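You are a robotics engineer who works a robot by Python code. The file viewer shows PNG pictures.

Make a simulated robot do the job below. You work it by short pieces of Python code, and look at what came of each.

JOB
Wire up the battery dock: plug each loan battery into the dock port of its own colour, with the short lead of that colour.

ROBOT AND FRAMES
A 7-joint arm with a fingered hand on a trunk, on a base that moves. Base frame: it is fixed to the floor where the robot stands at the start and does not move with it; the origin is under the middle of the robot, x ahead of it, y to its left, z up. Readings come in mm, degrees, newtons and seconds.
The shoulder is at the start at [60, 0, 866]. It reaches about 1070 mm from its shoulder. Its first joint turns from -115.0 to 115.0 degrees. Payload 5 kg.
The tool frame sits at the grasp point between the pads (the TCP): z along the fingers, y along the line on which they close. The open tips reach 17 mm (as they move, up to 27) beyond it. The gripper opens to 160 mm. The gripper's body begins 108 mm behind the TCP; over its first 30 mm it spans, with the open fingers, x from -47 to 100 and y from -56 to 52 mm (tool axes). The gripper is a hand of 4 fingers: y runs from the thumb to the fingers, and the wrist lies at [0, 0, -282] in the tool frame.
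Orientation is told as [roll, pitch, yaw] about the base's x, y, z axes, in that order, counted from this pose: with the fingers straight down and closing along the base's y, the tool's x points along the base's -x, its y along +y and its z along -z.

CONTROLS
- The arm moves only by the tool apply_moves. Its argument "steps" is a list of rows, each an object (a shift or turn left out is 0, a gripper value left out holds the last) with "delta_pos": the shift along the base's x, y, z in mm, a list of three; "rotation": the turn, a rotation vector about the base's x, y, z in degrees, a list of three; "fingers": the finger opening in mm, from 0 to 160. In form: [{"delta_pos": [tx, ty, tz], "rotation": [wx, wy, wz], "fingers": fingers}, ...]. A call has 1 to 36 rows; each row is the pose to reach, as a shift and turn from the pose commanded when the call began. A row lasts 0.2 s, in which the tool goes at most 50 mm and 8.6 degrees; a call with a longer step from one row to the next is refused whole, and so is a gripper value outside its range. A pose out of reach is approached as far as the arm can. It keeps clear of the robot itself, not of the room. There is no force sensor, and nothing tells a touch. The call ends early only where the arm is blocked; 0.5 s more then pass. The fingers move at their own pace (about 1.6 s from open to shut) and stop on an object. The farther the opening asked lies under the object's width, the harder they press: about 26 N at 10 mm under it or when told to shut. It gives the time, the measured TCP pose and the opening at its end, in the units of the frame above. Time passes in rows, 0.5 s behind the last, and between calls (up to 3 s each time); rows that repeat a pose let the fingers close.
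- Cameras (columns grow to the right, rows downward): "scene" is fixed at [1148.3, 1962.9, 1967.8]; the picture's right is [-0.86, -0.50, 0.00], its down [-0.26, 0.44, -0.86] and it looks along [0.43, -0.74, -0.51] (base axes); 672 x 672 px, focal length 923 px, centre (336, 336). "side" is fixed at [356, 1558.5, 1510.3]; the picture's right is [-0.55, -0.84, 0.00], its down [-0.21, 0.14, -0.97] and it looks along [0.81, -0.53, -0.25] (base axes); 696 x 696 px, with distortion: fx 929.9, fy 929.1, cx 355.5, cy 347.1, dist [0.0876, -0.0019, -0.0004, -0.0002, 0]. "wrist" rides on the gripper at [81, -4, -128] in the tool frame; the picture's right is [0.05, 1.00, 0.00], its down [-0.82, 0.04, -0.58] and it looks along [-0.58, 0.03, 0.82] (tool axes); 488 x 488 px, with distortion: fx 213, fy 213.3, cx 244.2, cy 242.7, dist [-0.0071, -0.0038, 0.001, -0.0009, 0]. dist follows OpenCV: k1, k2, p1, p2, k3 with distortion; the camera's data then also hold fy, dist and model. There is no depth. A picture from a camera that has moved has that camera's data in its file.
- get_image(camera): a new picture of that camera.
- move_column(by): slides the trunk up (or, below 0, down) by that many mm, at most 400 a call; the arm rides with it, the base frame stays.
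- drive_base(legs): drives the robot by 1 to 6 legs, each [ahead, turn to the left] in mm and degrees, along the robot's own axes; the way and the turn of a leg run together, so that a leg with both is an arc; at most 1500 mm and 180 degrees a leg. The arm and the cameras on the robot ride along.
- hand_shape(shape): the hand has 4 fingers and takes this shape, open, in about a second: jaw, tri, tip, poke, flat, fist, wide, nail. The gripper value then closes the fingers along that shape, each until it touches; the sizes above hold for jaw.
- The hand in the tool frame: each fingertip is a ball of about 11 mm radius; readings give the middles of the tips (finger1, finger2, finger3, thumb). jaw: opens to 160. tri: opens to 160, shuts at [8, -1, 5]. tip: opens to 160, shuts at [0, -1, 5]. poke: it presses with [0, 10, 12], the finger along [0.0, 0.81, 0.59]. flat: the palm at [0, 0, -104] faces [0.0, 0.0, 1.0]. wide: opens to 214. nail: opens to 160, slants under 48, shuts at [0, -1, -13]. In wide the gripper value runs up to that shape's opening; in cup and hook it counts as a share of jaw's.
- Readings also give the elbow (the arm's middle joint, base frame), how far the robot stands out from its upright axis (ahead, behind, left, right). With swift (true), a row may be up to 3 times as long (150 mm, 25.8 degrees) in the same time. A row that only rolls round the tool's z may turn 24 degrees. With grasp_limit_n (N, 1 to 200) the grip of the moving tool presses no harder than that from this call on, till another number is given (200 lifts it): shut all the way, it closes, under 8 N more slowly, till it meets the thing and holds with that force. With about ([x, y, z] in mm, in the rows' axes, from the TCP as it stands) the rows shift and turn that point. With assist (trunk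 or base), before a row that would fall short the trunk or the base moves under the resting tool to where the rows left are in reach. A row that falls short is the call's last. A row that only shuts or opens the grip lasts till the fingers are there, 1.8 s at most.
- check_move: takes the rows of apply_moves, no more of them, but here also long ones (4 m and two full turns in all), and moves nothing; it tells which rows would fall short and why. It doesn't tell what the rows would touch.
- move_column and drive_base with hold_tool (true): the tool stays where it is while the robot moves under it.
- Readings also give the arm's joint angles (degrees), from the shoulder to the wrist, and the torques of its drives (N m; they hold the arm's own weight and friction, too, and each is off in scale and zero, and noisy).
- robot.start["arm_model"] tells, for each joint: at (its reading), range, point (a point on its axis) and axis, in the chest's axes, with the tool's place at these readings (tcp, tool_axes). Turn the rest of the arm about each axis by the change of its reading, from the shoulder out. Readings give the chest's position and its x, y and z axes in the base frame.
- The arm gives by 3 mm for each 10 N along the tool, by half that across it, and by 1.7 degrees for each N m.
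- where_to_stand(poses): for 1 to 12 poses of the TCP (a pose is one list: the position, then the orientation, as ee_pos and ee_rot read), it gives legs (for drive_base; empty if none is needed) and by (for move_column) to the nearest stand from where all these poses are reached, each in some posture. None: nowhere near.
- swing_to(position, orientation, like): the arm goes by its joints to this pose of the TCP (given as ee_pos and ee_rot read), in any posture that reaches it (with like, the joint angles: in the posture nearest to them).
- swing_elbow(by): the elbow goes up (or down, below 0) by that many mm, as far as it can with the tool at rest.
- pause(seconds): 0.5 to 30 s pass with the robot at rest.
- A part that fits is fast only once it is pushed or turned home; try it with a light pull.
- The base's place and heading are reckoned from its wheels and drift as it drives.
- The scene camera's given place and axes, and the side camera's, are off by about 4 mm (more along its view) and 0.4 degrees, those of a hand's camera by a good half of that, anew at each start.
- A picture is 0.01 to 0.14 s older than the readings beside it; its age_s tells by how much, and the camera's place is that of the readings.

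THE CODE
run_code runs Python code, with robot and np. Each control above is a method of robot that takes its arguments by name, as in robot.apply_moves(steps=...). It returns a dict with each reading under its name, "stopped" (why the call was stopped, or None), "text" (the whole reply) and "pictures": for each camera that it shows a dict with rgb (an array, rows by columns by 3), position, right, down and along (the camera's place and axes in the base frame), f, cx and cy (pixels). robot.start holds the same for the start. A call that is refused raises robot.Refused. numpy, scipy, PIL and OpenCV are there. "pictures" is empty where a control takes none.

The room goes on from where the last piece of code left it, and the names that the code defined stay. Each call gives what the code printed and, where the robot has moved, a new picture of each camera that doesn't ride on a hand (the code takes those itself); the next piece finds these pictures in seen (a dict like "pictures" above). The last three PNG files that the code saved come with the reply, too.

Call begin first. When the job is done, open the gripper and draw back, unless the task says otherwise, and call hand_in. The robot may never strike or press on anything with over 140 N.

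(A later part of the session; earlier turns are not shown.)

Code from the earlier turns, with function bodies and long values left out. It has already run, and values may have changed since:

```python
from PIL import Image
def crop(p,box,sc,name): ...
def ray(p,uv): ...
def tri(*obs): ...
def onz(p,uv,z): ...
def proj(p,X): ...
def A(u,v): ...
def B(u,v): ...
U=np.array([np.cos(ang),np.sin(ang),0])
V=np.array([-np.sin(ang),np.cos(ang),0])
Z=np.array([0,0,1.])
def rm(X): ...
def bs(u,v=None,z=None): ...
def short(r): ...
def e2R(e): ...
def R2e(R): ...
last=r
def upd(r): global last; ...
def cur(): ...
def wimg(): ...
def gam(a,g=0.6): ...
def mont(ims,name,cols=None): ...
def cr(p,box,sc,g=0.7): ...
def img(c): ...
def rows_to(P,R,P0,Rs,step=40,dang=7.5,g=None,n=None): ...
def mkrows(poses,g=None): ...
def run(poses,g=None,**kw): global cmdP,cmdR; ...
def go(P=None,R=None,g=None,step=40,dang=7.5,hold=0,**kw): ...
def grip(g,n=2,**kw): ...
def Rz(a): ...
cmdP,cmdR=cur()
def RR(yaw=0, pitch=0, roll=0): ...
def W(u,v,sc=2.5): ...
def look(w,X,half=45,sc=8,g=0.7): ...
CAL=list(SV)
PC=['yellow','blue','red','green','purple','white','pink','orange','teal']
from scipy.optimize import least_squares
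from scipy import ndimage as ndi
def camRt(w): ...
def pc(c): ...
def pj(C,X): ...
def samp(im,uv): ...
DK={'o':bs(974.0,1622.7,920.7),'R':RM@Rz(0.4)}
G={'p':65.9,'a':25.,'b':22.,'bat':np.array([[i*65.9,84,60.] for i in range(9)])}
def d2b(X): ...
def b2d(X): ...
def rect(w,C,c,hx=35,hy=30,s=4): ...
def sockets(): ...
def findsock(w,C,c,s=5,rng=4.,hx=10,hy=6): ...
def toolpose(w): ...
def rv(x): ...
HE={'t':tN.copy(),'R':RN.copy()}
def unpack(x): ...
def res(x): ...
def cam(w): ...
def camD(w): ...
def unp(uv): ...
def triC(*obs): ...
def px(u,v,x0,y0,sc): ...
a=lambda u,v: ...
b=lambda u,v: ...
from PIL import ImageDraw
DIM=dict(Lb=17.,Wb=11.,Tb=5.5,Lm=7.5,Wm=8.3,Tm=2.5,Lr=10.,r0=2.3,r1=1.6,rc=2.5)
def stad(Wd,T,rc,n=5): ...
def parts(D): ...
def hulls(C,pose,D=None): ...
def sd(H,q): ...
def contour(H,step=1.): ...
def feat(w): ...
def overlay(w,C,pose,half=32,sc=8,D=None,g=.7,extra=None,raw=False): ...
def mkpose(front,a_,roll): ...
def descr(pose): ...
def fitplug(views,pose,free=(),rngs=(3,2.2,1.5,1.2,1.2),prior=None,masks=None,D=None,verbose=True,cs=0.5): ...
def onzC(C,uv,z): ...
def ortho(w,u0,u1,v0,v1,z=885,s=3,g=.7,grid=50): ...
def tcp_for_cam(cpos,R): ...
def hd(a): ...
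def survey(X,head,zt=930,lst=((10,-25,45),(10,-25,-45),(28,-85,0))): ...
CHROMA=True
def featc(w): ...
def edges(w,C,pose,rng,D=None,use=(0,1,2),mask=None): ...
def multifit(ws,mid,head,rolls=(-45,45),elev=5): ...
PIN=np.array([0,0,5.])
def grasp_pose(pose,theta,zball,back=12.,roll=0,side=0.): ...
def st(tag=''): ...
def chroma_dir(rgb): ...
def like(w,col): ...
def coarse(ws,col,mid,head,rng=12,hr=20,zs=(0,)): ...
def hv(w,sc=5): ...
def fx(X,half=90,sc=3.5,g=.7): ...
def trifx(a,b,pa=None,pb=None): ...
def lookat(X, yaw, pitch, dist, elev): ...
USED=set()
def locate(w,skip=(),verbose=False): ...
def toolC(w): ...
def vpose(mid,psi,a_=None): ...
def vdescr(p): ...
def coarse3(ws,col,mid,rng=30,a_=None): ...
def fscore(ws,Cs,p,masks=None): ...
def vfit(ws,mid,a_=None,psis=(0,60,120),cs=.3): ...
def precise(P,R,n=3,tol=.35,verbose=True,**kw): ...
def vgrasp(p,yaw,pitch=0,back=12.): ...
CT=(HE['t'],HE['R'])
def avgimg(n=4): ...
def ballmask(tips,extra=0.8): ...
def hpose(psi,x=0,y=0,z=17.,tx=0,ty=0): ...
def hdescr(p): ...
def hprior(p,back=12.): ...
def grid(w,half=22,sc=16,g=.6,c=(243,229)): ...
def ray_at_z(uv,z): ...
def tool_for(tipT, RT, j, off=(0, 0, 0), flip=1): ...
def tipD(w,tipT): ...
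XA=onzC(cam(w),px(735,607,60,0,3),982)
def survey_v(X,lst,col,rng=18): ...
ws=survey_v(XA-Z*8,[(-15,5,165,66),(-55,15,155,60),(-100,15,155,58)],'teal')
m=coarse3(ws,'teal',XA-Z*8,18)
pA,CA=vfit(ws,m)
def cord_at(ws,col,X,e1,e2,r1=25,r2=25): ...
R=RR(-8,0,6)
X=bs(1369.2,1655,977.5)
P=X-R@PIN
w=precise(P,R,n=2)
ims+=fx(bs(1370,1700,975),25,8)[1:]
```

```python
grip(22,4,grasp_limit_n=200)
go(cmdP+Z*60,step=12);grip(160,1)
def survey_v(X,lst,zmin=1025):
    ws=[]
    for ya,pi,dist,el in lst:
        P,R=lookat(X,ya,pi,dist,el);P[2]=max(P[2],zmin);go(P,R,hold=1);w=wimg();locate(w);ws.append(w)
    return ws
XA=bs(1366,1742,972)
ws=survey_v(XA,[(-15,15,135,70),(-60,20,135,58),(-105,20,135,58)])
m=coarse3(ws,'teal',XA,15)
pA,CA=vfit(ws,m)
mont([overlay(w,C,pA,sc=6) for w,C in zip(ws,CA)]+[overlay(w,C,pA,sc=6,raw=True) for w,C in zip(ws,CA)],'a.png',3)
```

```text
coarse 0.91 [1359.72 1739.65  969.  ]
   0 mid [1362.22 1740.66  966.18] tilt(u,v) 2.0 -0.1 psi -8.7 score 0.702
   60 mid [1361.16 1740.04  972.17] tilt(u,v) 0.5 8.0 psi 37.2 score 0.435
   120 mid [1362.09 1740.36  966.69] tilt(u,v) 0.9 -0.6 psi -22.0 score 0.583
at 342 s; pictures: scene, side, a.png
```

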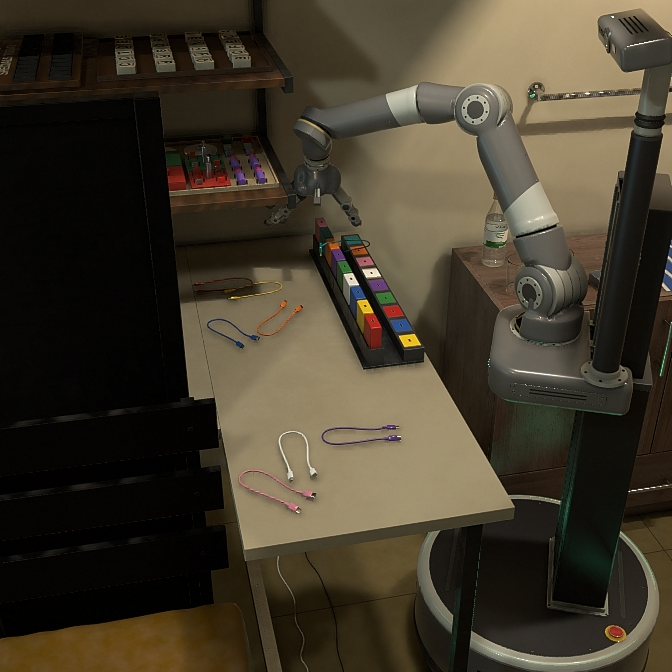

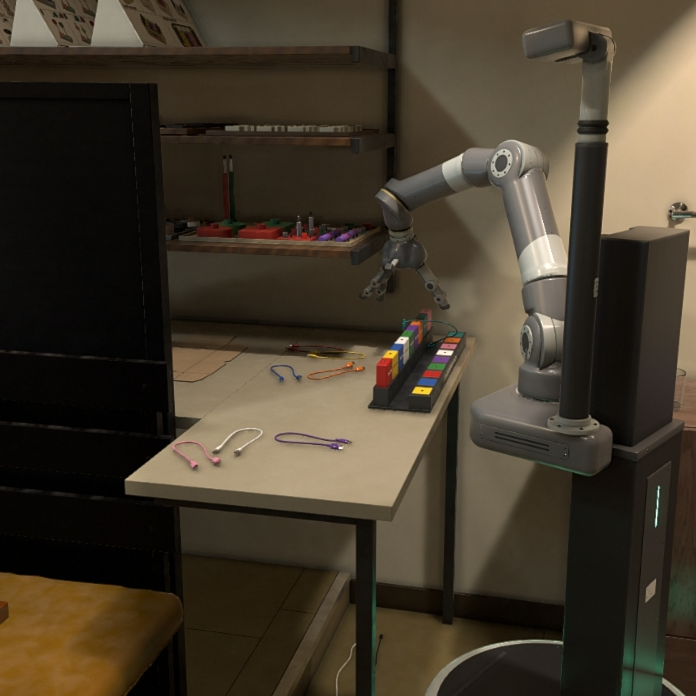

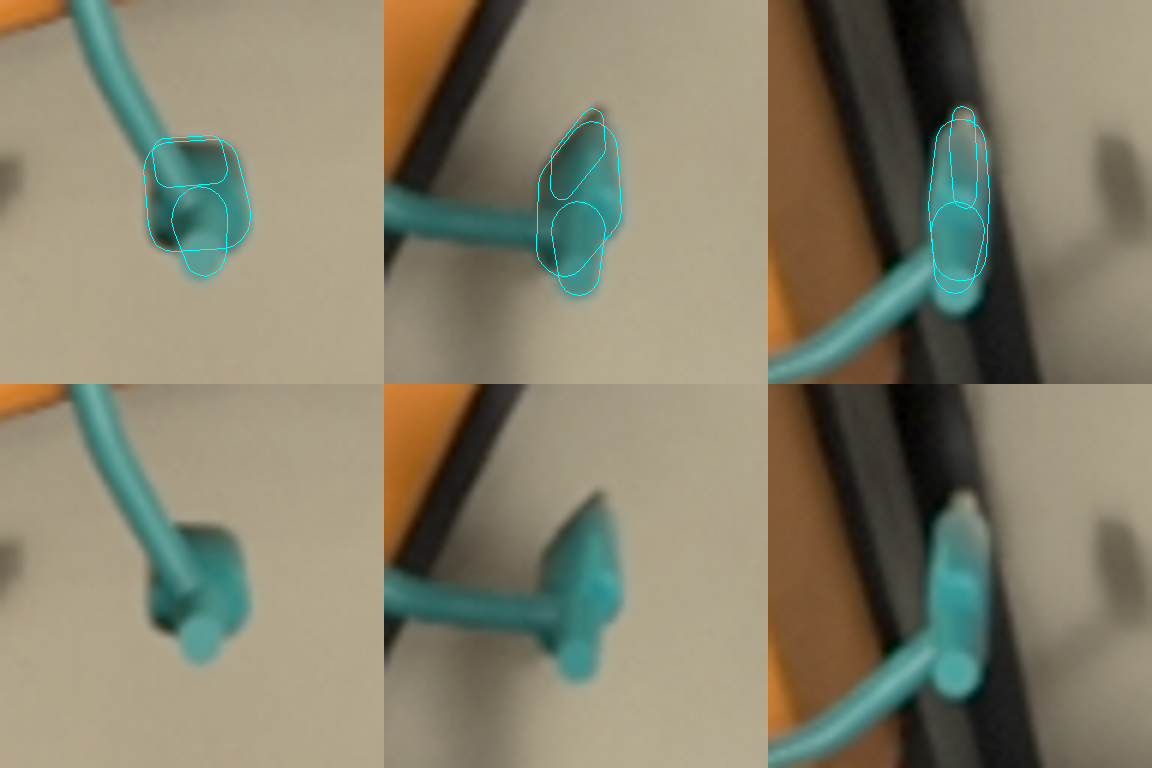

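```python
import inspect
ENDVIS=True
def edges(w,C,pose,rng,D=None,use=(0,1,2),mask=None):
    Hs=hulls(C,pose,D);out=[]
    coarse=CHROMA and rng>1.6
    for k in use:
        if coarse and k==1: continue
        F=featc(w) if coarse else feat(w)
        q,n=contour(Hs[k]);ok=np.ones(len(q),bool)
        for j in range(3):
            if j!=k and not(coarse and j==1 and (C[0]-pose[0])@pose[1][:,0]<0): ok&=sd(Hs[j],q)>0.8
        if k==2 and not ENDVIS:
            e=pj(C,pose[0]+pose[1]@np.array([-(D or DIM)['Lb']-(D or DIM)['Lr'],0,0]));ok&=np.linalg.norm(q-e,axis=1)>5
        ok&=(q>3).all(1)&(q<484).all(1)
        if mask is not None: ok&=~mask(q)
        q,n=q[ok],n[ok]
        if len(q)==0: continue
        s=np.arange(-rng-.6,rng+.61,.2);tt=np.c_[-n[:,1],n[:,0]]
        pr=sum(samp(F,q[:,None]+n[:,None]*s[None,:,None]+tt[:,None]*d) for d in (-.7,0,.7))/3
        g=np.linalg.norm(pr[:,6:]-pr[:,:-6],axis=-1);s=s[3:-3]
        gw=g*np.exp(-.5*(s/(rng*.9))**2);i=gw.argmax(1)
        for m in range(len(q)):
            if g[m,i[m]]<7 or i[m] in(0,len(s)-1):continue
            lo,hi=max(0,i[m]-4),i[m]+5;ww=np.clip(g[m,lo:hi]-.6*g[m,i[m]],0,None);ss=(ww*s[lo:hi]).sum()/ww.sum()
            out.append((k,*(q[m]+n[m]*ss),min(1,g[m,i[m]]/25)*(1.6 if k==2 and ENDVIS else 1)))
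    return np.array(out).reshape(-1,4)
obs=[]
for w_,C,uv in zip(ws,CA,[(200,261),(193,277),(187,292)]):
    c=np.round(pj(C,pA[0]-7*pA[1][:,0])).astype(int)-32;obs.append((cam(w_),px(*uv,c[0],c[1],6)))
X,e=triC(*obs);print('sleeve end',rm(X),e)
p,D,Cs=fitplug([(w_,cam(w_)) for w_ in ws],vpose(bs(1362,1740.5,967),-8),free=('Lr','r1'),rngs=(4,3,2,1.5,1.3),cs=.3);print(vdescr(p),D['Lr'],D['r1'],[rm(c[0]-cam(w_)[0]) for c,w_ in zip(Cs,ws)])
mont([overlay(w_,C,p,sc=6,D=D) for w_,C in zip(ws,Cs)],'a.png',3)
```

```text
sleeve end [1361.9  1740.38  986.28] [0.03 0.53 0.51]
fit n [52, 54, 54] rms 0.23 sig [0.23 0.19 0.61 0.92 0.25 0.27]
mid [1362.18 1740.61  966.52] tilt(u,v) 1.1 0.3 psi -9.2 10.585171261388949 2.1354769504161344 [array([0.22, 0.18, 0.16]), array([-0.14, -0.12,  0.06]), array([-0.07,  0.22, -0.19])]
at 342 s; pictures: a.png
```

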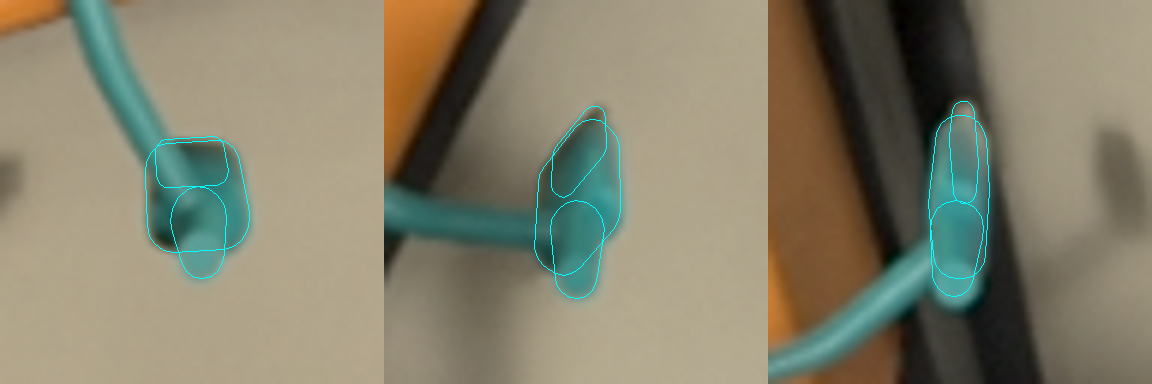

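```python
DIM.update(Lr=10.6)
pA=vpose(bs(1362.1,1740.5,967.3),-9)
Pg,Rg=vgrasp(pA,-14)
go(Pg+Z*70,Rg,g=22);grip(22,6)
go(Pg+Z*25,step=10,hold=1);w=precise(Pg+Z*25,Rg,n=2)
go(cmdP-Z*25,step=5,hold=1);w=precise(Pg,Rg);st()
ims=[overlay(w,cam(w),pA,half=30,sc=8)]
grip(15,3);st();w=wimg();locate(w);ims.append(overlay(w,cam(w),pA,half=30,sc=8))
mont(ims,'a.png')
```

```text
prec 6 [-1.2   0.84 -0.81] [-0.23 -0.06  0.14]
 prec 6 [-0.3  -1.01  0.45] [0.35 0.32 0.15]
 prec 5 [ 0.82 -0.45  0.43] [0.4  0.33 0.13]
 prec 5 [-0.23 -0.82 -0.26] [-0.21 -0.1  -0.03]
 prec 5 [-0.5   0.53  0.08] [-0.21 -0.08 -0.34]
 err [ 0.3  -0.78 -0.06] rot [-0.04 -0.38 -0.26] gap 21.5 tips [[-0.3, 21.9, 7.4], [-0.6, -24.3, 4.4]] idle -14.3 -13.4 tq [0.81, -24.6, 6.25, -6.98, 0.0, 0.16, 0.14]
 err [ 0.22 -0.71  0.04] rot [-0.04 -0.38 -0.26] gap 16.5 tips [[-0.3, 20.8, 6.0], [0.3, -21.7, 4.4]] idle -14.3 -14.6 tq [0.37, -24.61, 5.94, -7.18, -0.1, 0.12, 0.12]
at 353 s; pictures: scene, side, a.png
```

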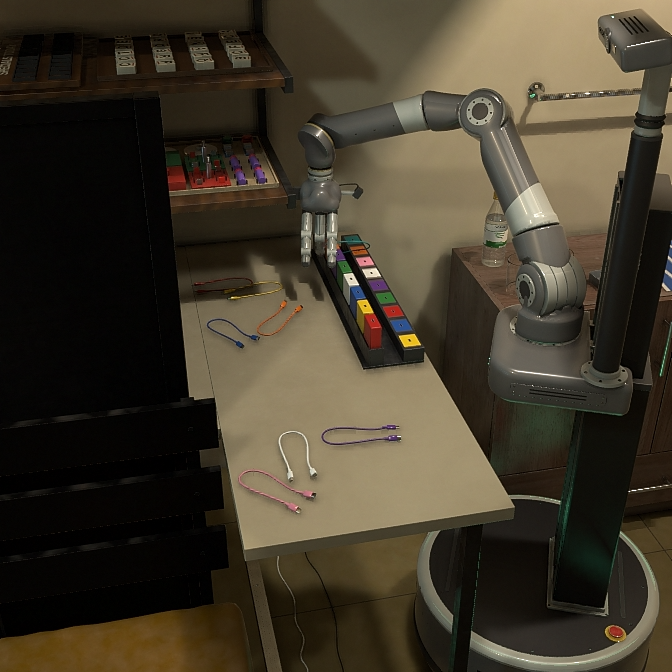

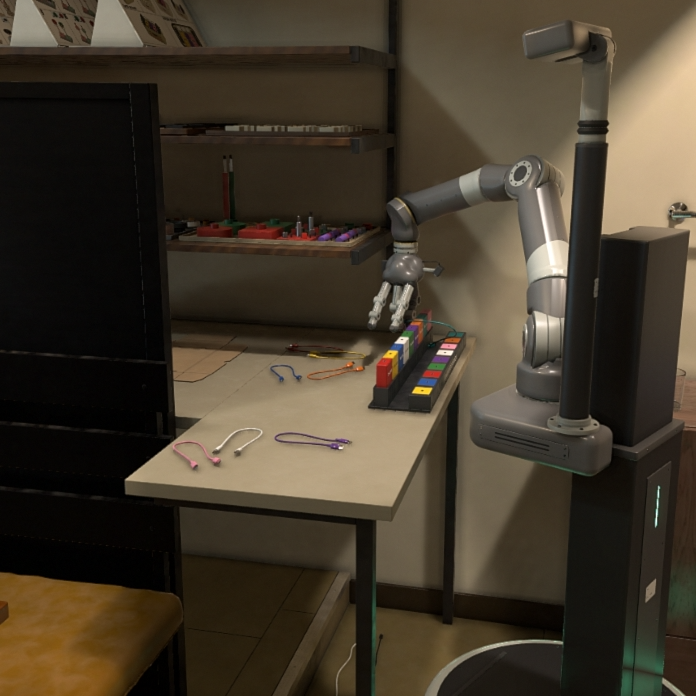

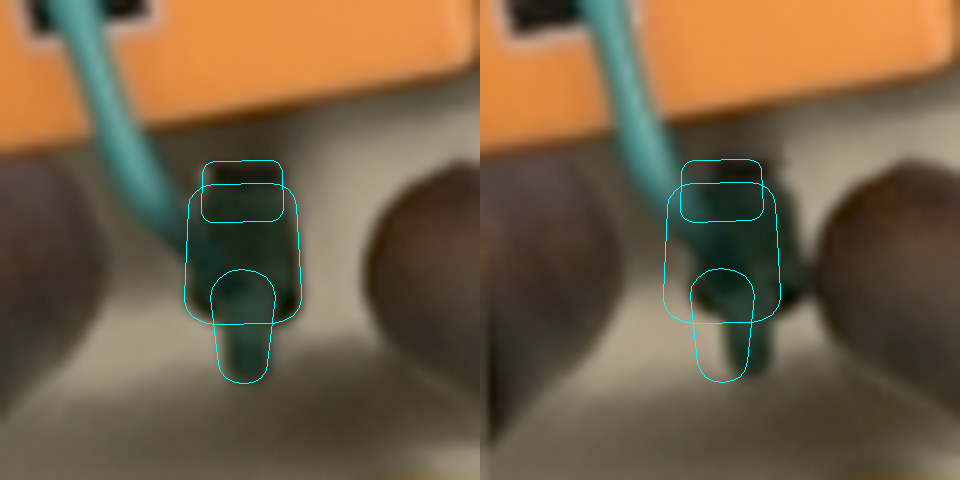

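```python
upd(robot.pause(seconds=1));w=wimg();locate(w);ims=[overlay(w,cam(w),pA,half=30,sc=6)]
go(cmdP+cmdR[:,1]*2.,hold=1);w=wimg();locate(w);ims.append(overlay(w,cam(w),pA,half=30,sc=6))
grip(3,3,grasp_limit_n=6);st();w=wimg();locate(w);ims.append(overlay(w,cam(w),pA,half=30,sc=6))
upd(robot.pause(seconds=1));st();w=avgimg(4);ims.append(overlay(w,CT,hpose(90),half=30,sc=6))
mont(ims,'a.png');mont([grid(w)],'b.png')
```

```text
err [0.77 0.25 0.94] rot [-0.04 -0.38 -0.26] gap 6.6 tips [[-0.6, 14.2, 5.8], [0.4, -15.8, 3.4]] idle -0.6 -1.6 tq [0.65, -24.47, 6.02, -7.24, -0.04, 0.13, 0.12]
 err [0.77 0.25 1.04] rot [-0.04 -0.38 -0.26] gap 6.6 tips [[-0.6, 14.2, 5.8], [0.4, -15.8, 3.4]] idle 2.2 5.6 tq [0.75, -24.43, 6.04, -7.14, -0.09, 0.14, 0.15]
at 357 s; pictures: scene, side, a.png, b.png
```

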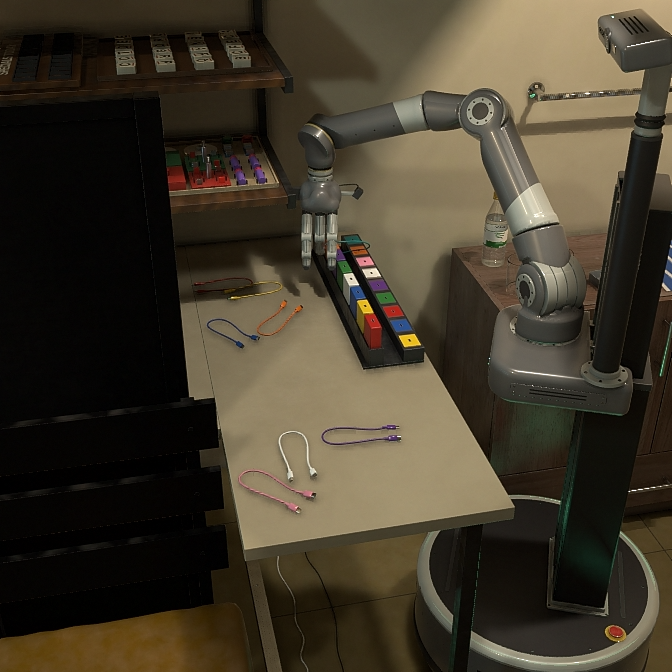

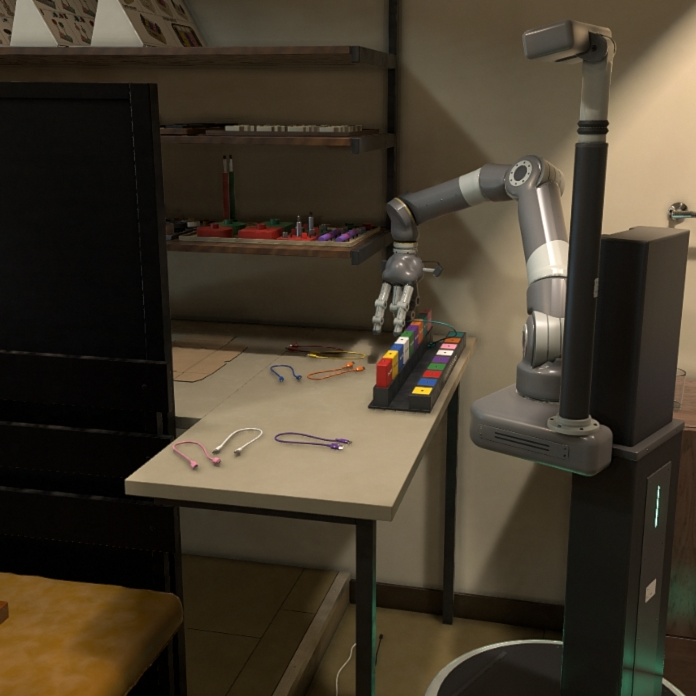

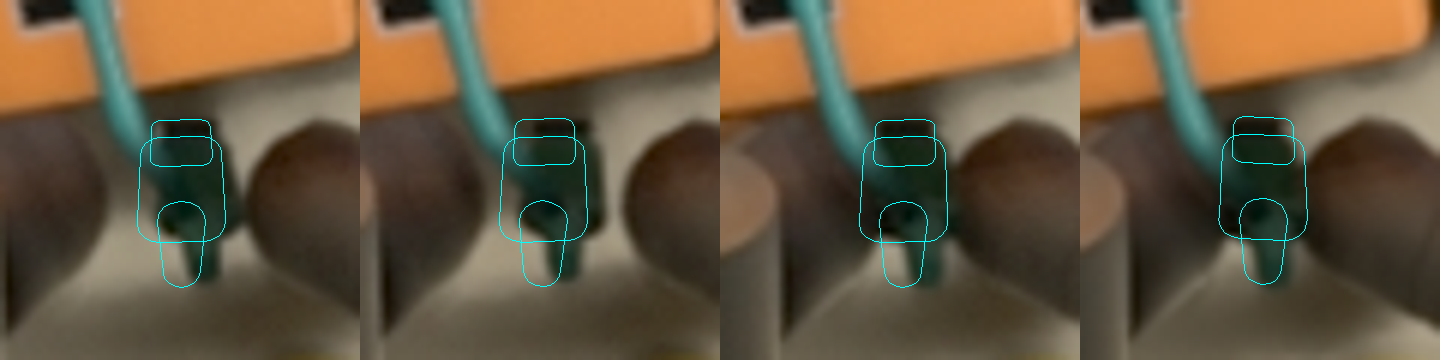

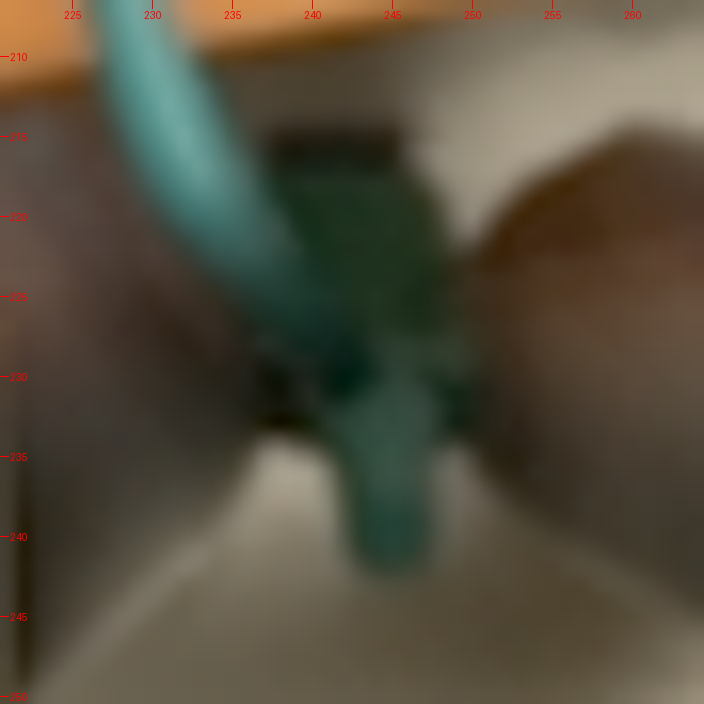

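```python
go(cmdP+Z*45,step=8)
go(bs(1410,1670,1110),step=12)
go(bs(1420,1655,1290),RR(-14,10),step=12,hold=3)
go(bs(1365,1730,1290),RR(-14,15),step=10,hold=8);st()
ims=fx(bs(1369,1730,1020),45,4.4);w=avgimg(3)
mont(ims+[grid(w,sc=9)],'a.png')
```

```text
err [-0.49  0.75 -5.4 ] rot [0.38 0.3  0.29] gap 6.6 tips [[-0.6, 14.2, 5.8], [0.4, -15.8, 3.4]] idle 4.5 3.9 tq [0.59, -22.09, 6.51, -5.29, 0.12, -0.11, 0.18]
at 370 s; pictures: scene, side, a.png
```

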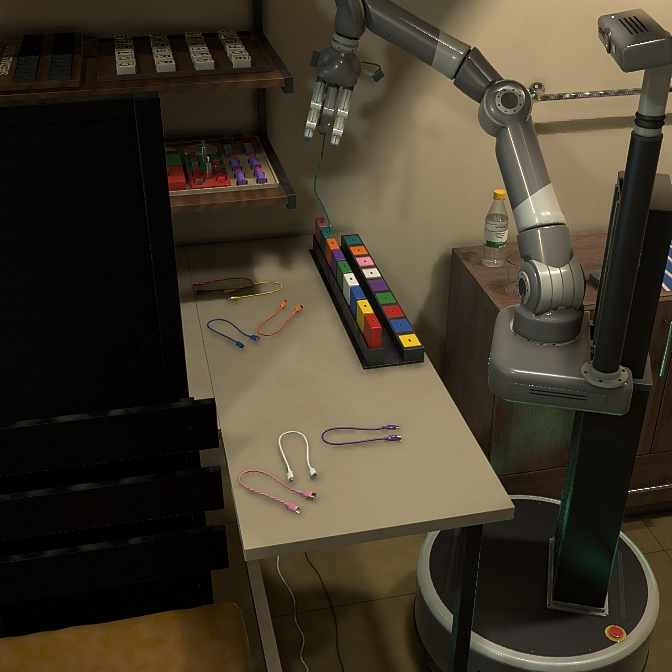

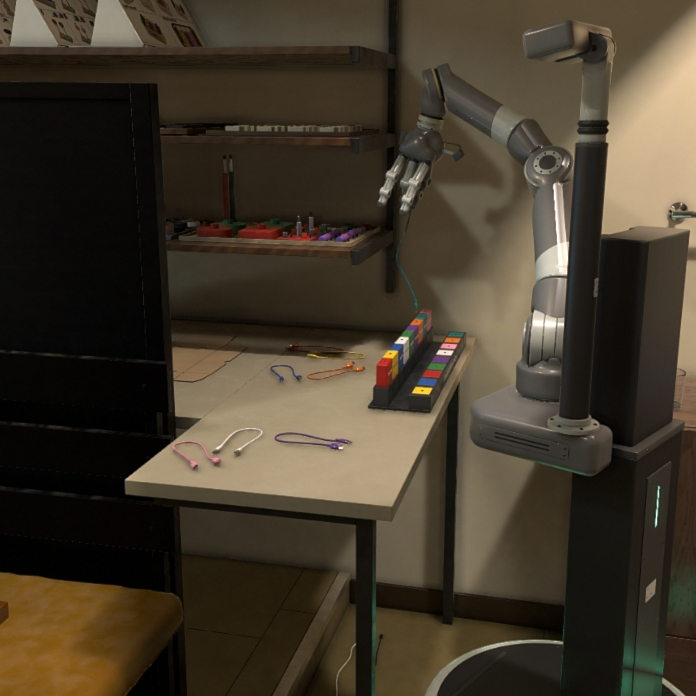

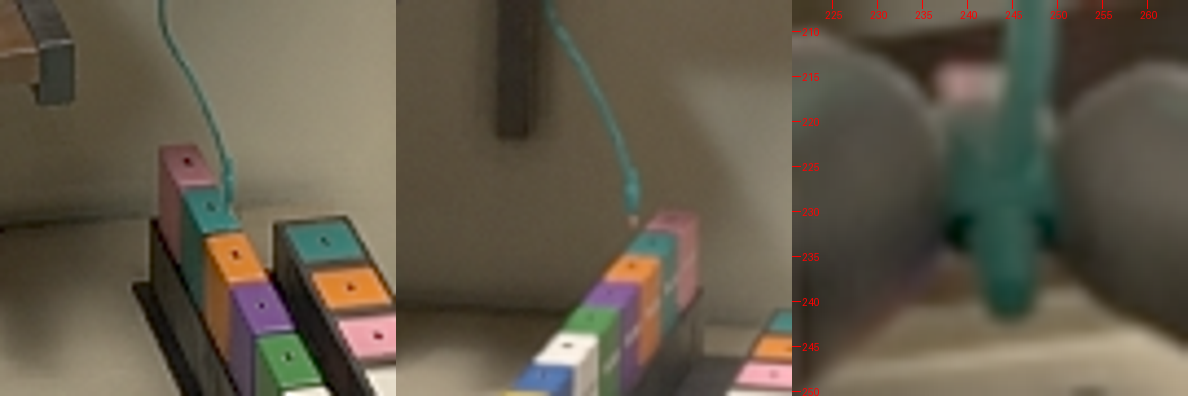

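```python
go(bs(1360,1756,1280),RR(-5,22),step=8,hold=6);st();ims=fx(bs(1400,1680,990),45,4.4)
go(bs(1362,1752,1205),step=12,hold=1)
go(bs(1370,1650,1175),RR(-8,10),step=12)
go(bs(1385,1570,1100),RR(-10,0),step=12,hold=1);ims+=fx(bs(1400,1680,990),45,4.4)
go(bs(1420,1555,1010),step=12)
go(bs(1540,1595,985),RR(-12,0),step=10,hold=2);ims+=fx(bs(1400,1680,990),45,4.4);short(last)
w=avgimg(5)
mont(ims[0::2]+ims[1::2],'a.png',3);mont([grid(w)],'b.png')
```

```text
err [ 0.19 -0.21 -6.  ] rot [-0.02 -0.1   0.19] gap 6.6 tips [[-0.6, 14.2, 5.8], [0.4, -15.8, 3.4]] idle 4.5 3.9 tq [0.6, -21.81, 7.34, -5.04, 0.26, -0.21, 0.17]
{'stopped': None, 'clock': 386.0, 'ee_pos': [2217.4, -41.2, 978.8], 'ee_rot': [-0.6, -0.1, 31.0], 'finger_gap': 6.6, 'joint angles': [72.7, 59.8, 68.6, 59.9, -88.1, 107.2, -156.2], 'robot x, y, heading': [1536.9, 239.5, 18.1], 'elbow': [1827.8, -1.7, 1245.9], 'chest position': [1538.2, 239.3, 1062.6]}
at 387 s; pictures: scene, side, a.png, b.png
```

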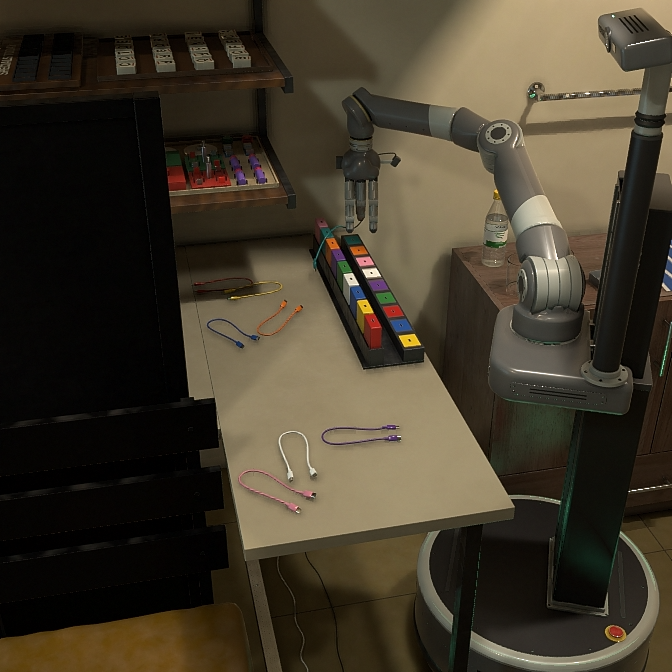

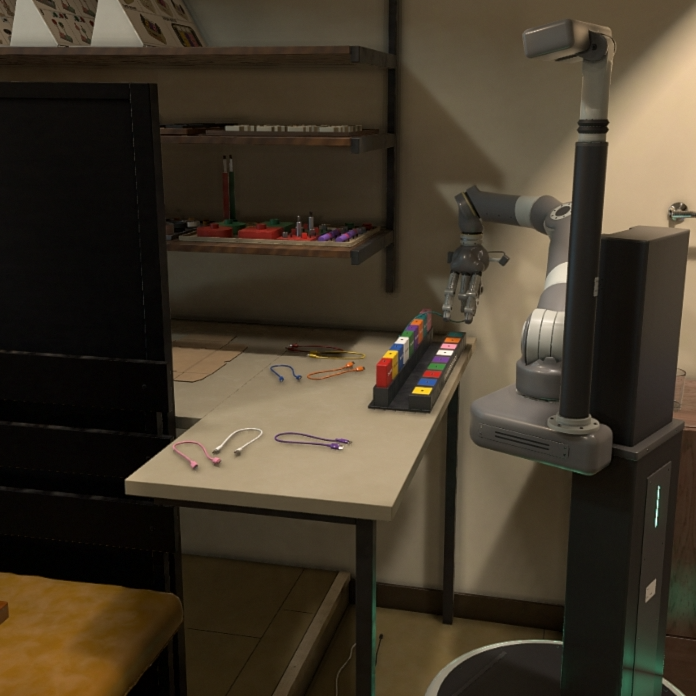

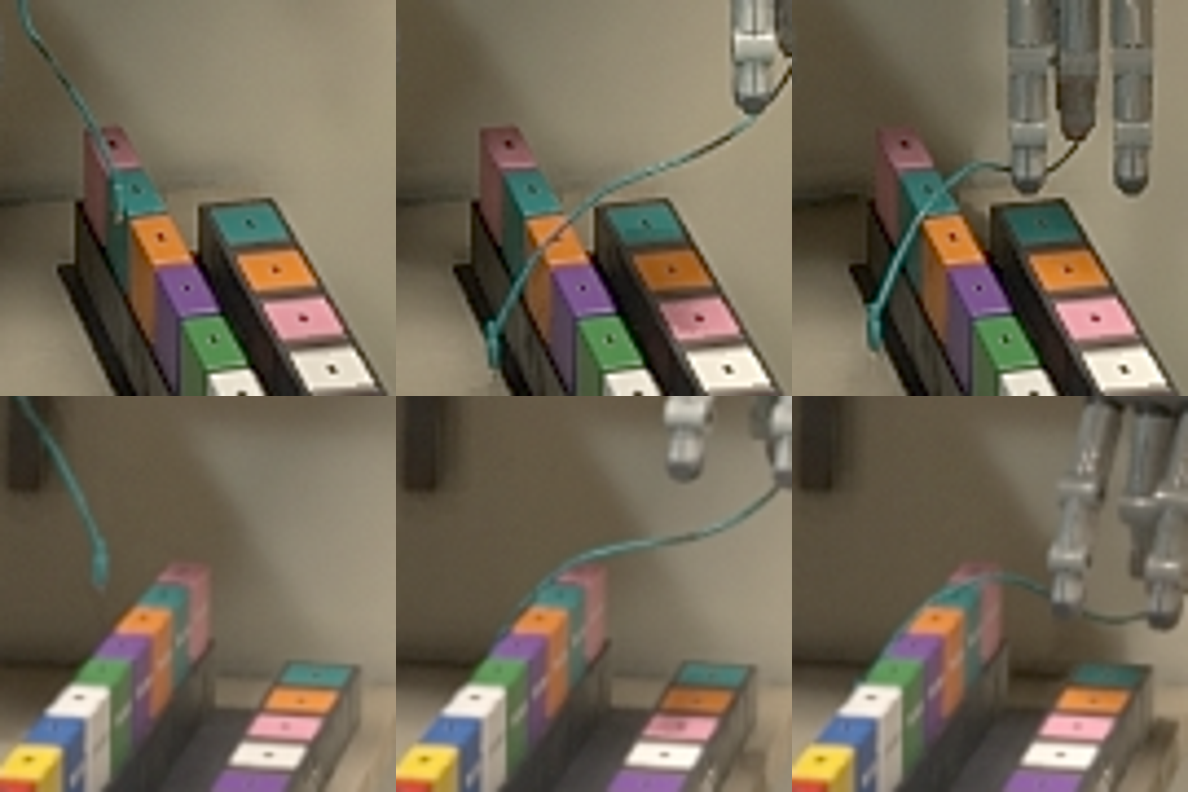

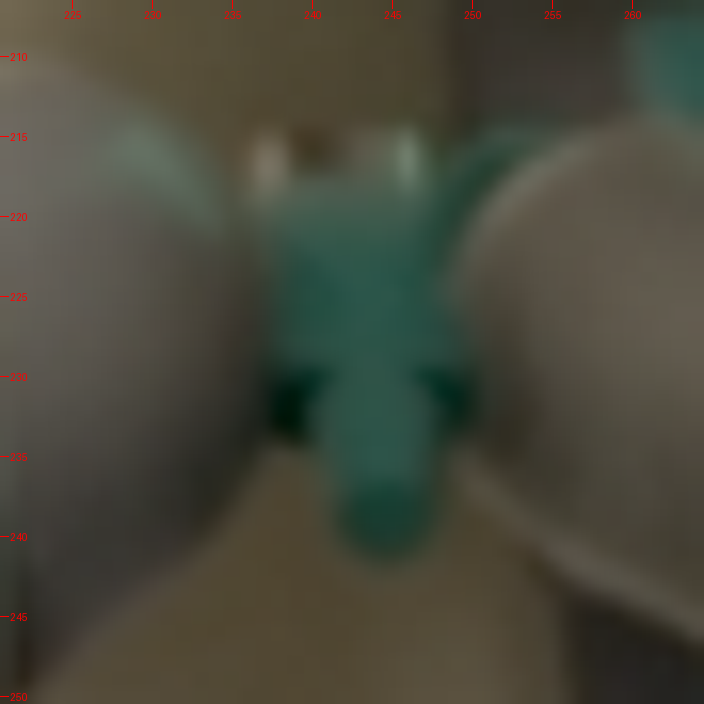

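```python
def resync():
    global cmdP,cmdR
    w=wimg();locate(w);cmdP,cmdR=toolC(w)
resync()
go(bs(1530,1530,975),RR(-12,0),step=8,hold=2);ims=fx(bs(1400,1680,990),45,4.4)
tipuv=(241.6,216.0);RT=hpose(-90,ty=-3.8)[1];tipT=ray_at_z(tipuv,24.5);print(tipT)
P,R=tool_for(tipT,RT,8,(0,0,8))
go(P+Z*12-V*15,R,step=8,hold=2);ims+=fx(bs(1400,1680,990),45,4.4)
go(P,R,step=5,hold=1);w=precise(P,R);short(last)
def mark(w,j,sc=12,half=22,g=.6):
    im=Image.fromarray(grid(w,half,sc,g));d=ImageDraw.Draw(im);x0,y0=243-half,229-half;C=cam(w)
    q=(pj(C,d2b(sockets()[j]+np.array([[-4.7,-1.8,0],[4.7,-1.8,0],[4.7,1.8,0],[-4.7,1.8,0],[-4.7,-1.8,0]])))-[x0,y0]+.5)*sc
    d.line([tuple(p) for p in q],fill=(255,0,0));return np.array(im)
mont(ims,'a.png');mont([mark(w,8)],'b.png')
```

```text
[-0.22 -1.26 24.5 ]
 prec 1 [ 0.04  0.74 -1.48] [0.09 0.05 0.41]
 prec 1 [-0.69  0.34 -0.25] [-0.03 -0.49 -0.13]
 prec 1 [ 0.38 -0.14  0.22] [ 0.16  0.02 -0.08]
{'stopped': None, 'clock': 395.0, 'ee_pos': [2213.2, 7.0, 952.9], 'ee_rot': [3.7, 0.2, 43.4], 'finger_gap': 6.6, 'joint angles': [71.7, 61.9, 70.4, 63.9, -88.2, 108.3, -164.2], 'robot x, y, heading': [1536.9, 239.5, 18.1], 'elbow': [1828.5, -1.1, 1234.0], 'chest position': [1539.6, 239.3, 1065.5]}
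at 395 s; pictures: scene, side, a.png, b.png
```

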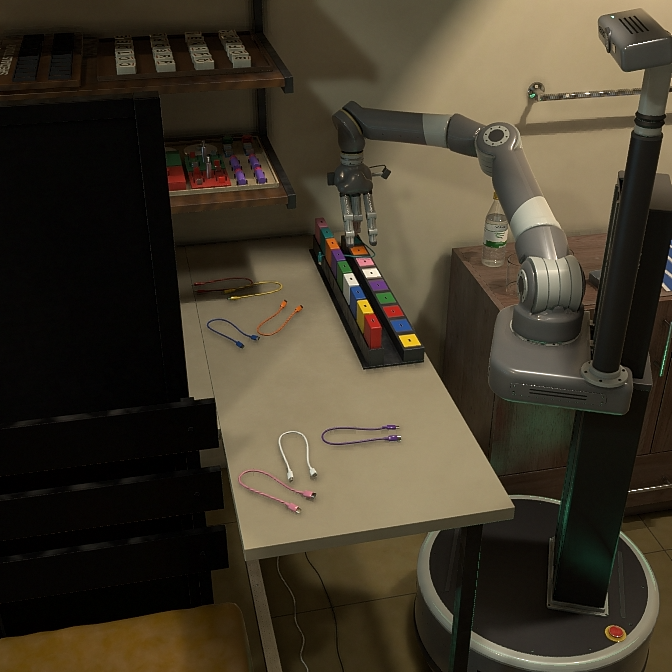

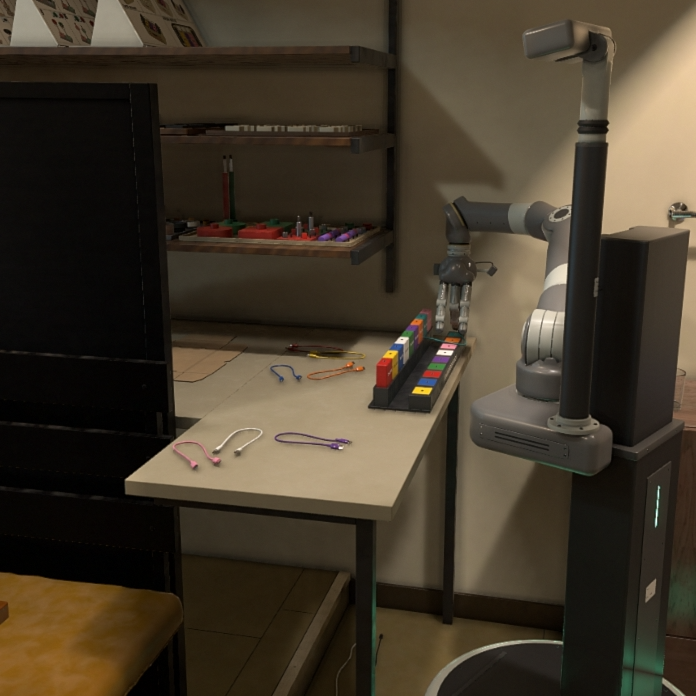

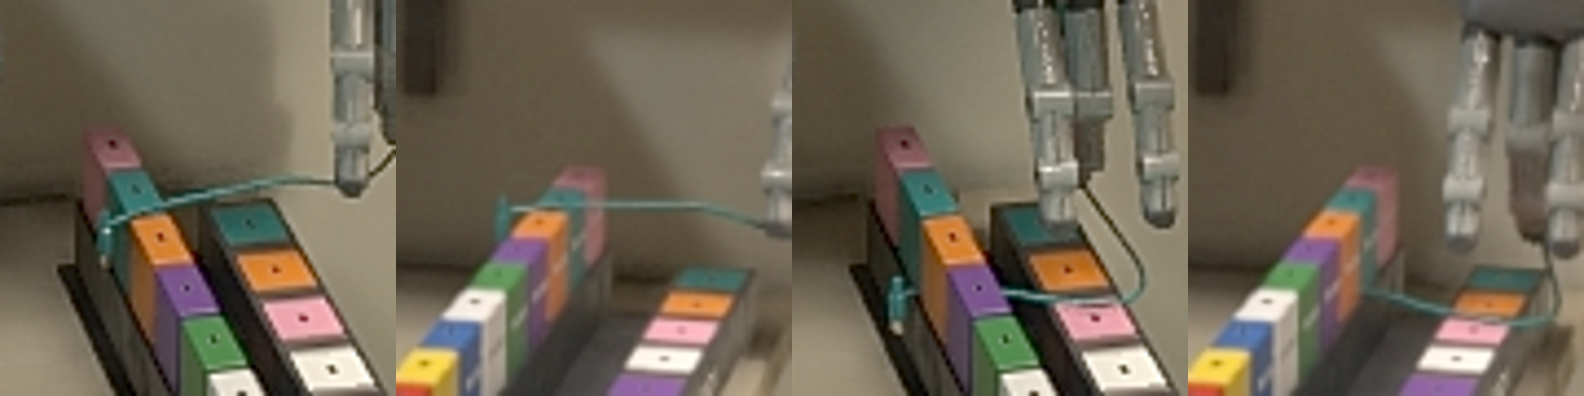

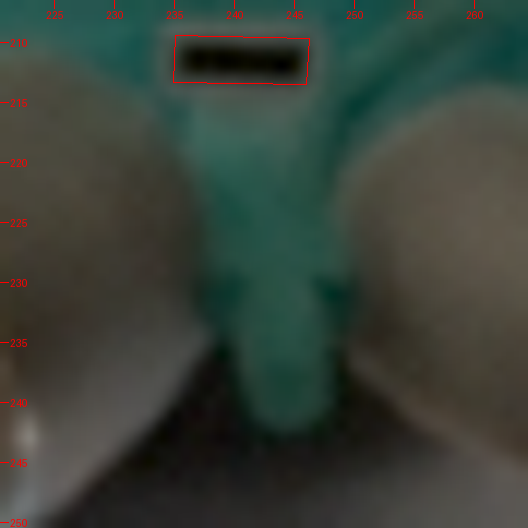

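```python
G['a']=24.7;G['b']=18.7
def sqedges(w,C,rng=2.2):
    F=w['rgb'].astype(float);out=[]
    a,b=G['a'],G['b']
    for j in range(9):
        c=np.array([j*66.,0,0])
        if np.linalg.norm(d2b(c)-C[0])>330: continue
        pts=[(c+[s*a,t,0],np.array([s,0,0.])) for s in (-1,1) for t in np.linspace(-b+4,b-4,8)]+[(c+[t,s*b,0],np.array([0,s,0.])) for s in (-1,1) for t in np.linspace(-a+4,a-4,9)]
        X=np.array([p[0] for p in pts]);N=np.array([p[1] for p in pts]);T=np.cross(N,Z)
        if ((d2b(X)-C[0])@C[1][:,2]<25).any(): continue
        q=pj(C,d2b(X));t=pj(C,d2b(X+T*.1))-q;t/=np.linalg.norm(t,axis=1,keepdims=True);n=np.c_[t[:,1],-t[:,0]];n*=np.sign(((pj(C,d2b(X+N*.1))-q)*n).sum(1))[:,None]
        s=np.arange(-rng-2,rng+2.01,.25)
        pr=sum(samp(F,q[:,None]+n[:,None]*s[None,:,None]+t[:,None]*d) for d in (-1,0,1))/3
        for m in range(len(q)):
            if not(8<q[m,0]<480 and 8<q[m,1]<350): continue
            ci,co=pr[m,:3].mean(0),pr[m,-3:].mean(0);d=ci-co;nd=np.linalg.norm(d)
            if nd<22 or np.ptp(co)>0.3*co.mean()+8: continue
            if PC[j]=='white':
                if ci.mean()<co.mean()*1.6: continue
            elif np.ptp(ci)<.25*ci.max(): continue
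            al=(pr[m]-co)@d/nd**2
            if al.min()<-.25 or al.max()>1.25 or np.abs(np.diff(al)).sum()>1.5: continue
            e=s[0]+np.trapezoid(al,s)
            if abs(e)>rng: continue
            out.append((X[m],N[m],n[m],q[m]+n[m]*e,j))
    return out
def locate(w,skip=(),verbose=False):
    P,R=toolpose(w);C0=(P+R@HE['t'],R@HE['R']);CD=(b2d(C0[0]),DK['R'].T@C0[1]);obs=[]
    for j,c in enumerate(sockets()):
        if j in USED or j in skip or np.linalg.norm(c-CD[0])>400: continue
        f=findsock(w,CD,c)
        if f and f[2]>0.93 and f[3]>15 and f[4]<0.25*f[3] and np.linalg.norm(f[1]-c)<3.5: obs.append((j,c,f[0]))
    def mk(x):
        Rr=rv(x[3:])@R;return (P+x[:3]+Rr@HE['t'],Rr@HE['R'])
    x=np.zeros(6);E=[]
    if obs: SX=d2b(np.array([o[1] for o in obs]));SU=np.array([o[2] for o in obs])
    for it in range(2):
        E=sqedges(w,mk(x),2.2 if it==0 else 1.6)
        if E: EX=d2b(np.array([e[0] for e in E]));En=np.array([e[2] for e in E]);Eq=np.array([e[3] for e in E])
        def f(x):
            C=mk(x);r=[np.zeros(0)]
            if obs:r.append((pj(C,SX)-SU).ravel()/(.3 if it==0 else .12))
            if E:r.append(((pj(C,EX)-Eq)*En).sum(1)/(1. if it==0 else .5))
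            r=np.concatenate(r);r=np.sign(r)*np.sqrt(3*np.log1p(r*r/3))
            return np.r_[r,x[:3]/.55,x[3:]/.08]
        x=least_squares(f,x,diff_step=None,x_scale=[1,1,1,.2,.2,.2]).x
    w['C']=mk(x);w['ns']=(len(obs),len(E));w['E']=E
    if verbose: print('loc',[o[0] for o in obs],len(E),rm(x[:3]),x[3:],'res',np.round([np.linalg.norm(pj(w['C'],d2b(c))-uv) for j,c,uv in obs],2))
    return w['C']
for it in range(2):
    ea=[];eb=[]
    for w_ in CAL[:9]:
        C=locate(w_)
        for X,N,n,q,j in w_['E']:
            d=(b2d(onzC(C,q,DK['o'][2]))-X)@N;(ea if N[0] else eb).append(d)
    print(np.median(ea),np.std(ea),np.median(eb),np.std(eb),len(ea));G['a']+=np.median(ea);G['b']+=np.median(eb)
for i in range(3):
    w=wimg();locate(w,verbose=True);print(tipD(w,tipT)-sockets()[8])
```

```text
-0.29772079285302766 0.2393345593245922 0.04188298751468089 1.3612932129392112 590
-0.05996144103207257 0.23877865420222924 0.009941840543090663 1.3939516813732327 593
loc [5] 83 [ 0.07 -0.5  -0.29] [-0.   -0.02 -0.03] res [0.03]
[-0.39 -0.12  7.76]
loc [5] 82 [ 0.1  -0.52 -0.24] [-0.01 -0.02 -0.03] res [0.05]
[-0.36 -0.14  7.81]
loc [5] 81 [ 0.05 -0.53 -0.25] [-0.03 -0.02 -0.05] res [0.01]
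[-0.4  -0.16  7.8 ]
at 395 s; pictures: none, as the robot has not moved
```

```python
def step_in(j,tipT,hs,bias=(0,0),gain=.7,show=True,stop=1.6):
    ims=[];w=wimg();locate(w,skip=(j,));t_=tipD(w,tipT)-sockets()[j];hc=t_[2]
    for h in hs:
        d=np.array([(bias[0]-t_[0])*gain,(bias[1]-t_[1])*gain,h-hc]);hc=h
        if h<-0.5:d[:2]=0
        go(cmdP+DK['R']@d,step=3,hold=1);w=wimg();locate(w,skip=(j,));t_=tipD(w,tipT)-sockets()[j]
        print('%5.1f'%h,t_,w['ns'],'gap',last['finger_gap'],'tq',last['joint torques'][1:4:2]);ims.append(mark(w,j,sc=7))
        if t_[2]-h>stop or last['finger_gap']<2.5:break
    if show: mont(ims,'a.png',4)
    return w
upd(robot.apply_moves(steps=[{}]*3,grasp_limit_n=10));st()
w=step_in(8,tipT,[4,2.5,1.5,.5,-.5,-1.5,-2.5,-3.5])
```

```text
err [ 0.42 -0.56  1.61] rot [-0.34  0.14  0.28] gap 6.6 tips [[0.3, 12.7, 5.8], [0.0, -15.5, 4.6]] idle 5.1 3.9 tq [0.67, -28.57, 9.01, -4.28, 0.01, 0.23, 0.13]
  4.0 [ 0.24 -0.07  3.62] (1, 70) gap 6.6 tq [-28.53, -4.26]
  2.5 [-0.66  0.35  1.46] (1, 70) gap 6.6 tq [-28.85, -4.07]
  1.5 [ 0.6  -0.13  0.61] (1, 68) gap 6.6 tq [-28.74, -4.21]
  0.5 [ 0.56 -0.19 -0.81] (1, 66) gap 6.6 tq [-28.45, -3.97]
 -0.5 [-0.1   0.08 -1.09] (1, 65) gap 6.6 tq [-28.78, -4.19]
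 -1.5 [-0.61  0.31 -2.3 ] (1, 67) gap 6.6 tq [-28.14, -3.66]
 -2.5 [-0.51  0.29 -2.67] (1, 70) gap 6.6 tq [-27.38, -4.14]
 -3.5 [-0.43  0.31 -3.34] (1, 67) gap 6.6 tq [-26.97, -3.65]
at 400 s; pictures: scene, side, a.png
```

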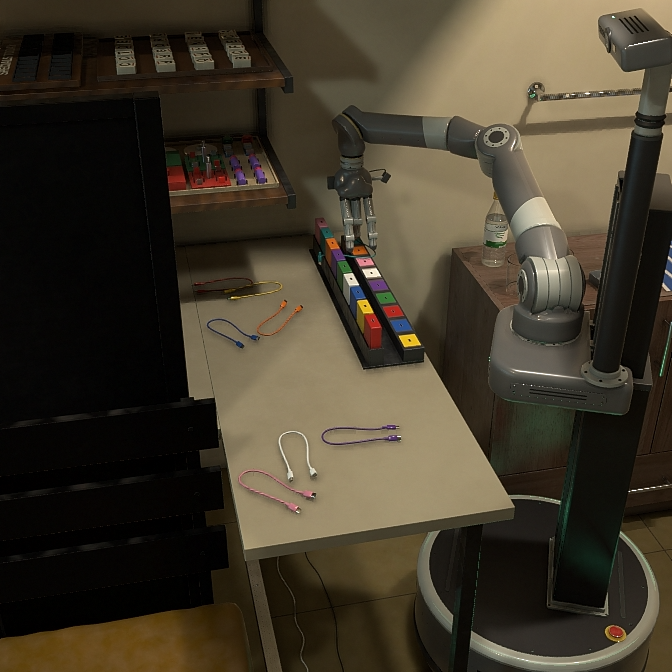

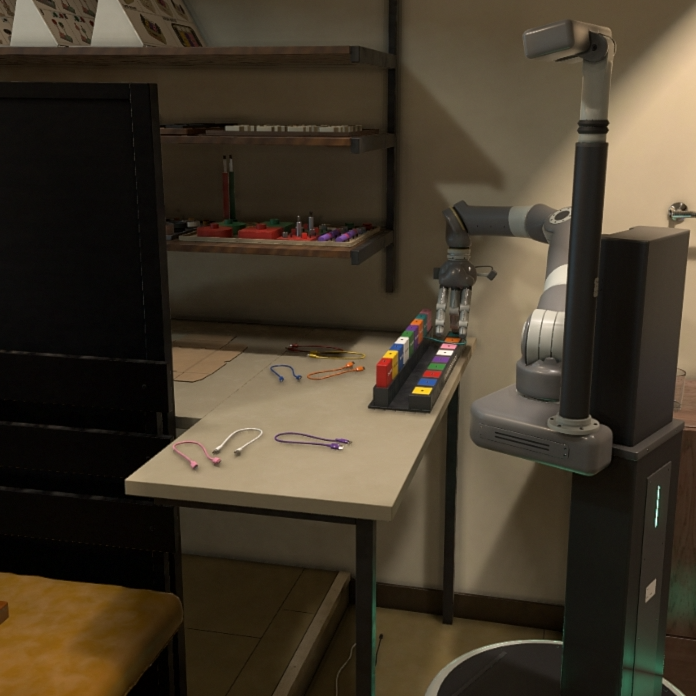

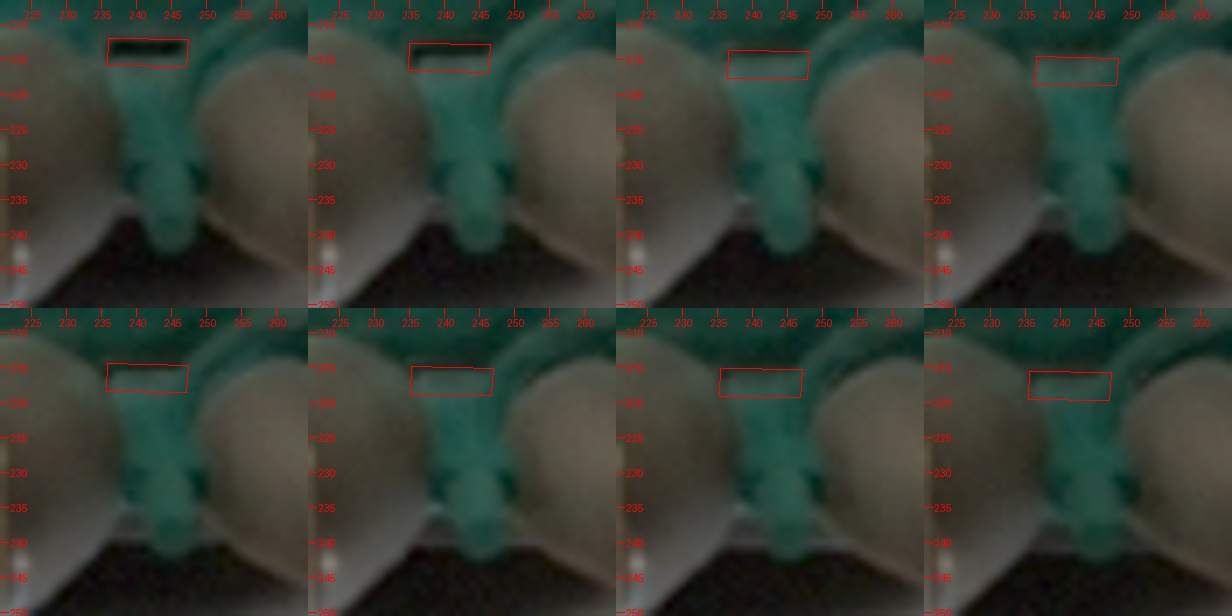

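```python
ims=[]
for k in range(7):
    go(cmdP-Z*1.,hold=1);w=avgimg(2);locate(w,skip=(8,));t_=tipD(w,tipT)-sockets()[8]
    print(k,t_,w['ns'],'gap',last['finger_gap'],'tq',last['joint torques']);ims.append(mark(w,8,sc=7))
    if last['joint torques'][1]>-28.7+8:break
mont(ims,'a.png',4)
```

```text
0 [-0.33  0.37 -3.52] (1, 70) gap 6.7 tq [0.48, -26.58, 7.83, -3.59, 0.03, 0.39, 0.09]
1 [-0.25  0.46 -4.03] (1, 68) gap 6.8 tq [0.19, -25.71, 7.54, -3.36, 0.13, 0.49, 0.09]
2 [-0.26  0.44 -4.  ] (1, 68) gap 6.8 tq [0.62, -25.36, 7.62, -3.1, 0.09, 0.37, 0.12]
3 [-0.41 -0.37 -5.13] (1, 67) gap 6.9 tq [1.15, -25.08, 7.58, -2.82, -0.07, 0.3, 0.12]
4 [-0.36 -0.02 -5.67] (1, 66) gap 7.2 tq [1.24, -24.03, 7.14, -2.53, -0.07, 0.12, 0.2]
5 [-0.48 -0.02 -5.73] (1, 65) gap 7.1 tq [0.6, -23.2, 6.84, -1.93, 0.3, 0.44, 0.17]
6 [-0.47  0.1  -5.81] (1, 63) gap 7.1 tq [0.06, -23.07, 6.78, -2.03, 0.33, 0.5, 0.13]
at 404 s; pictures: scene, side, a.png
```

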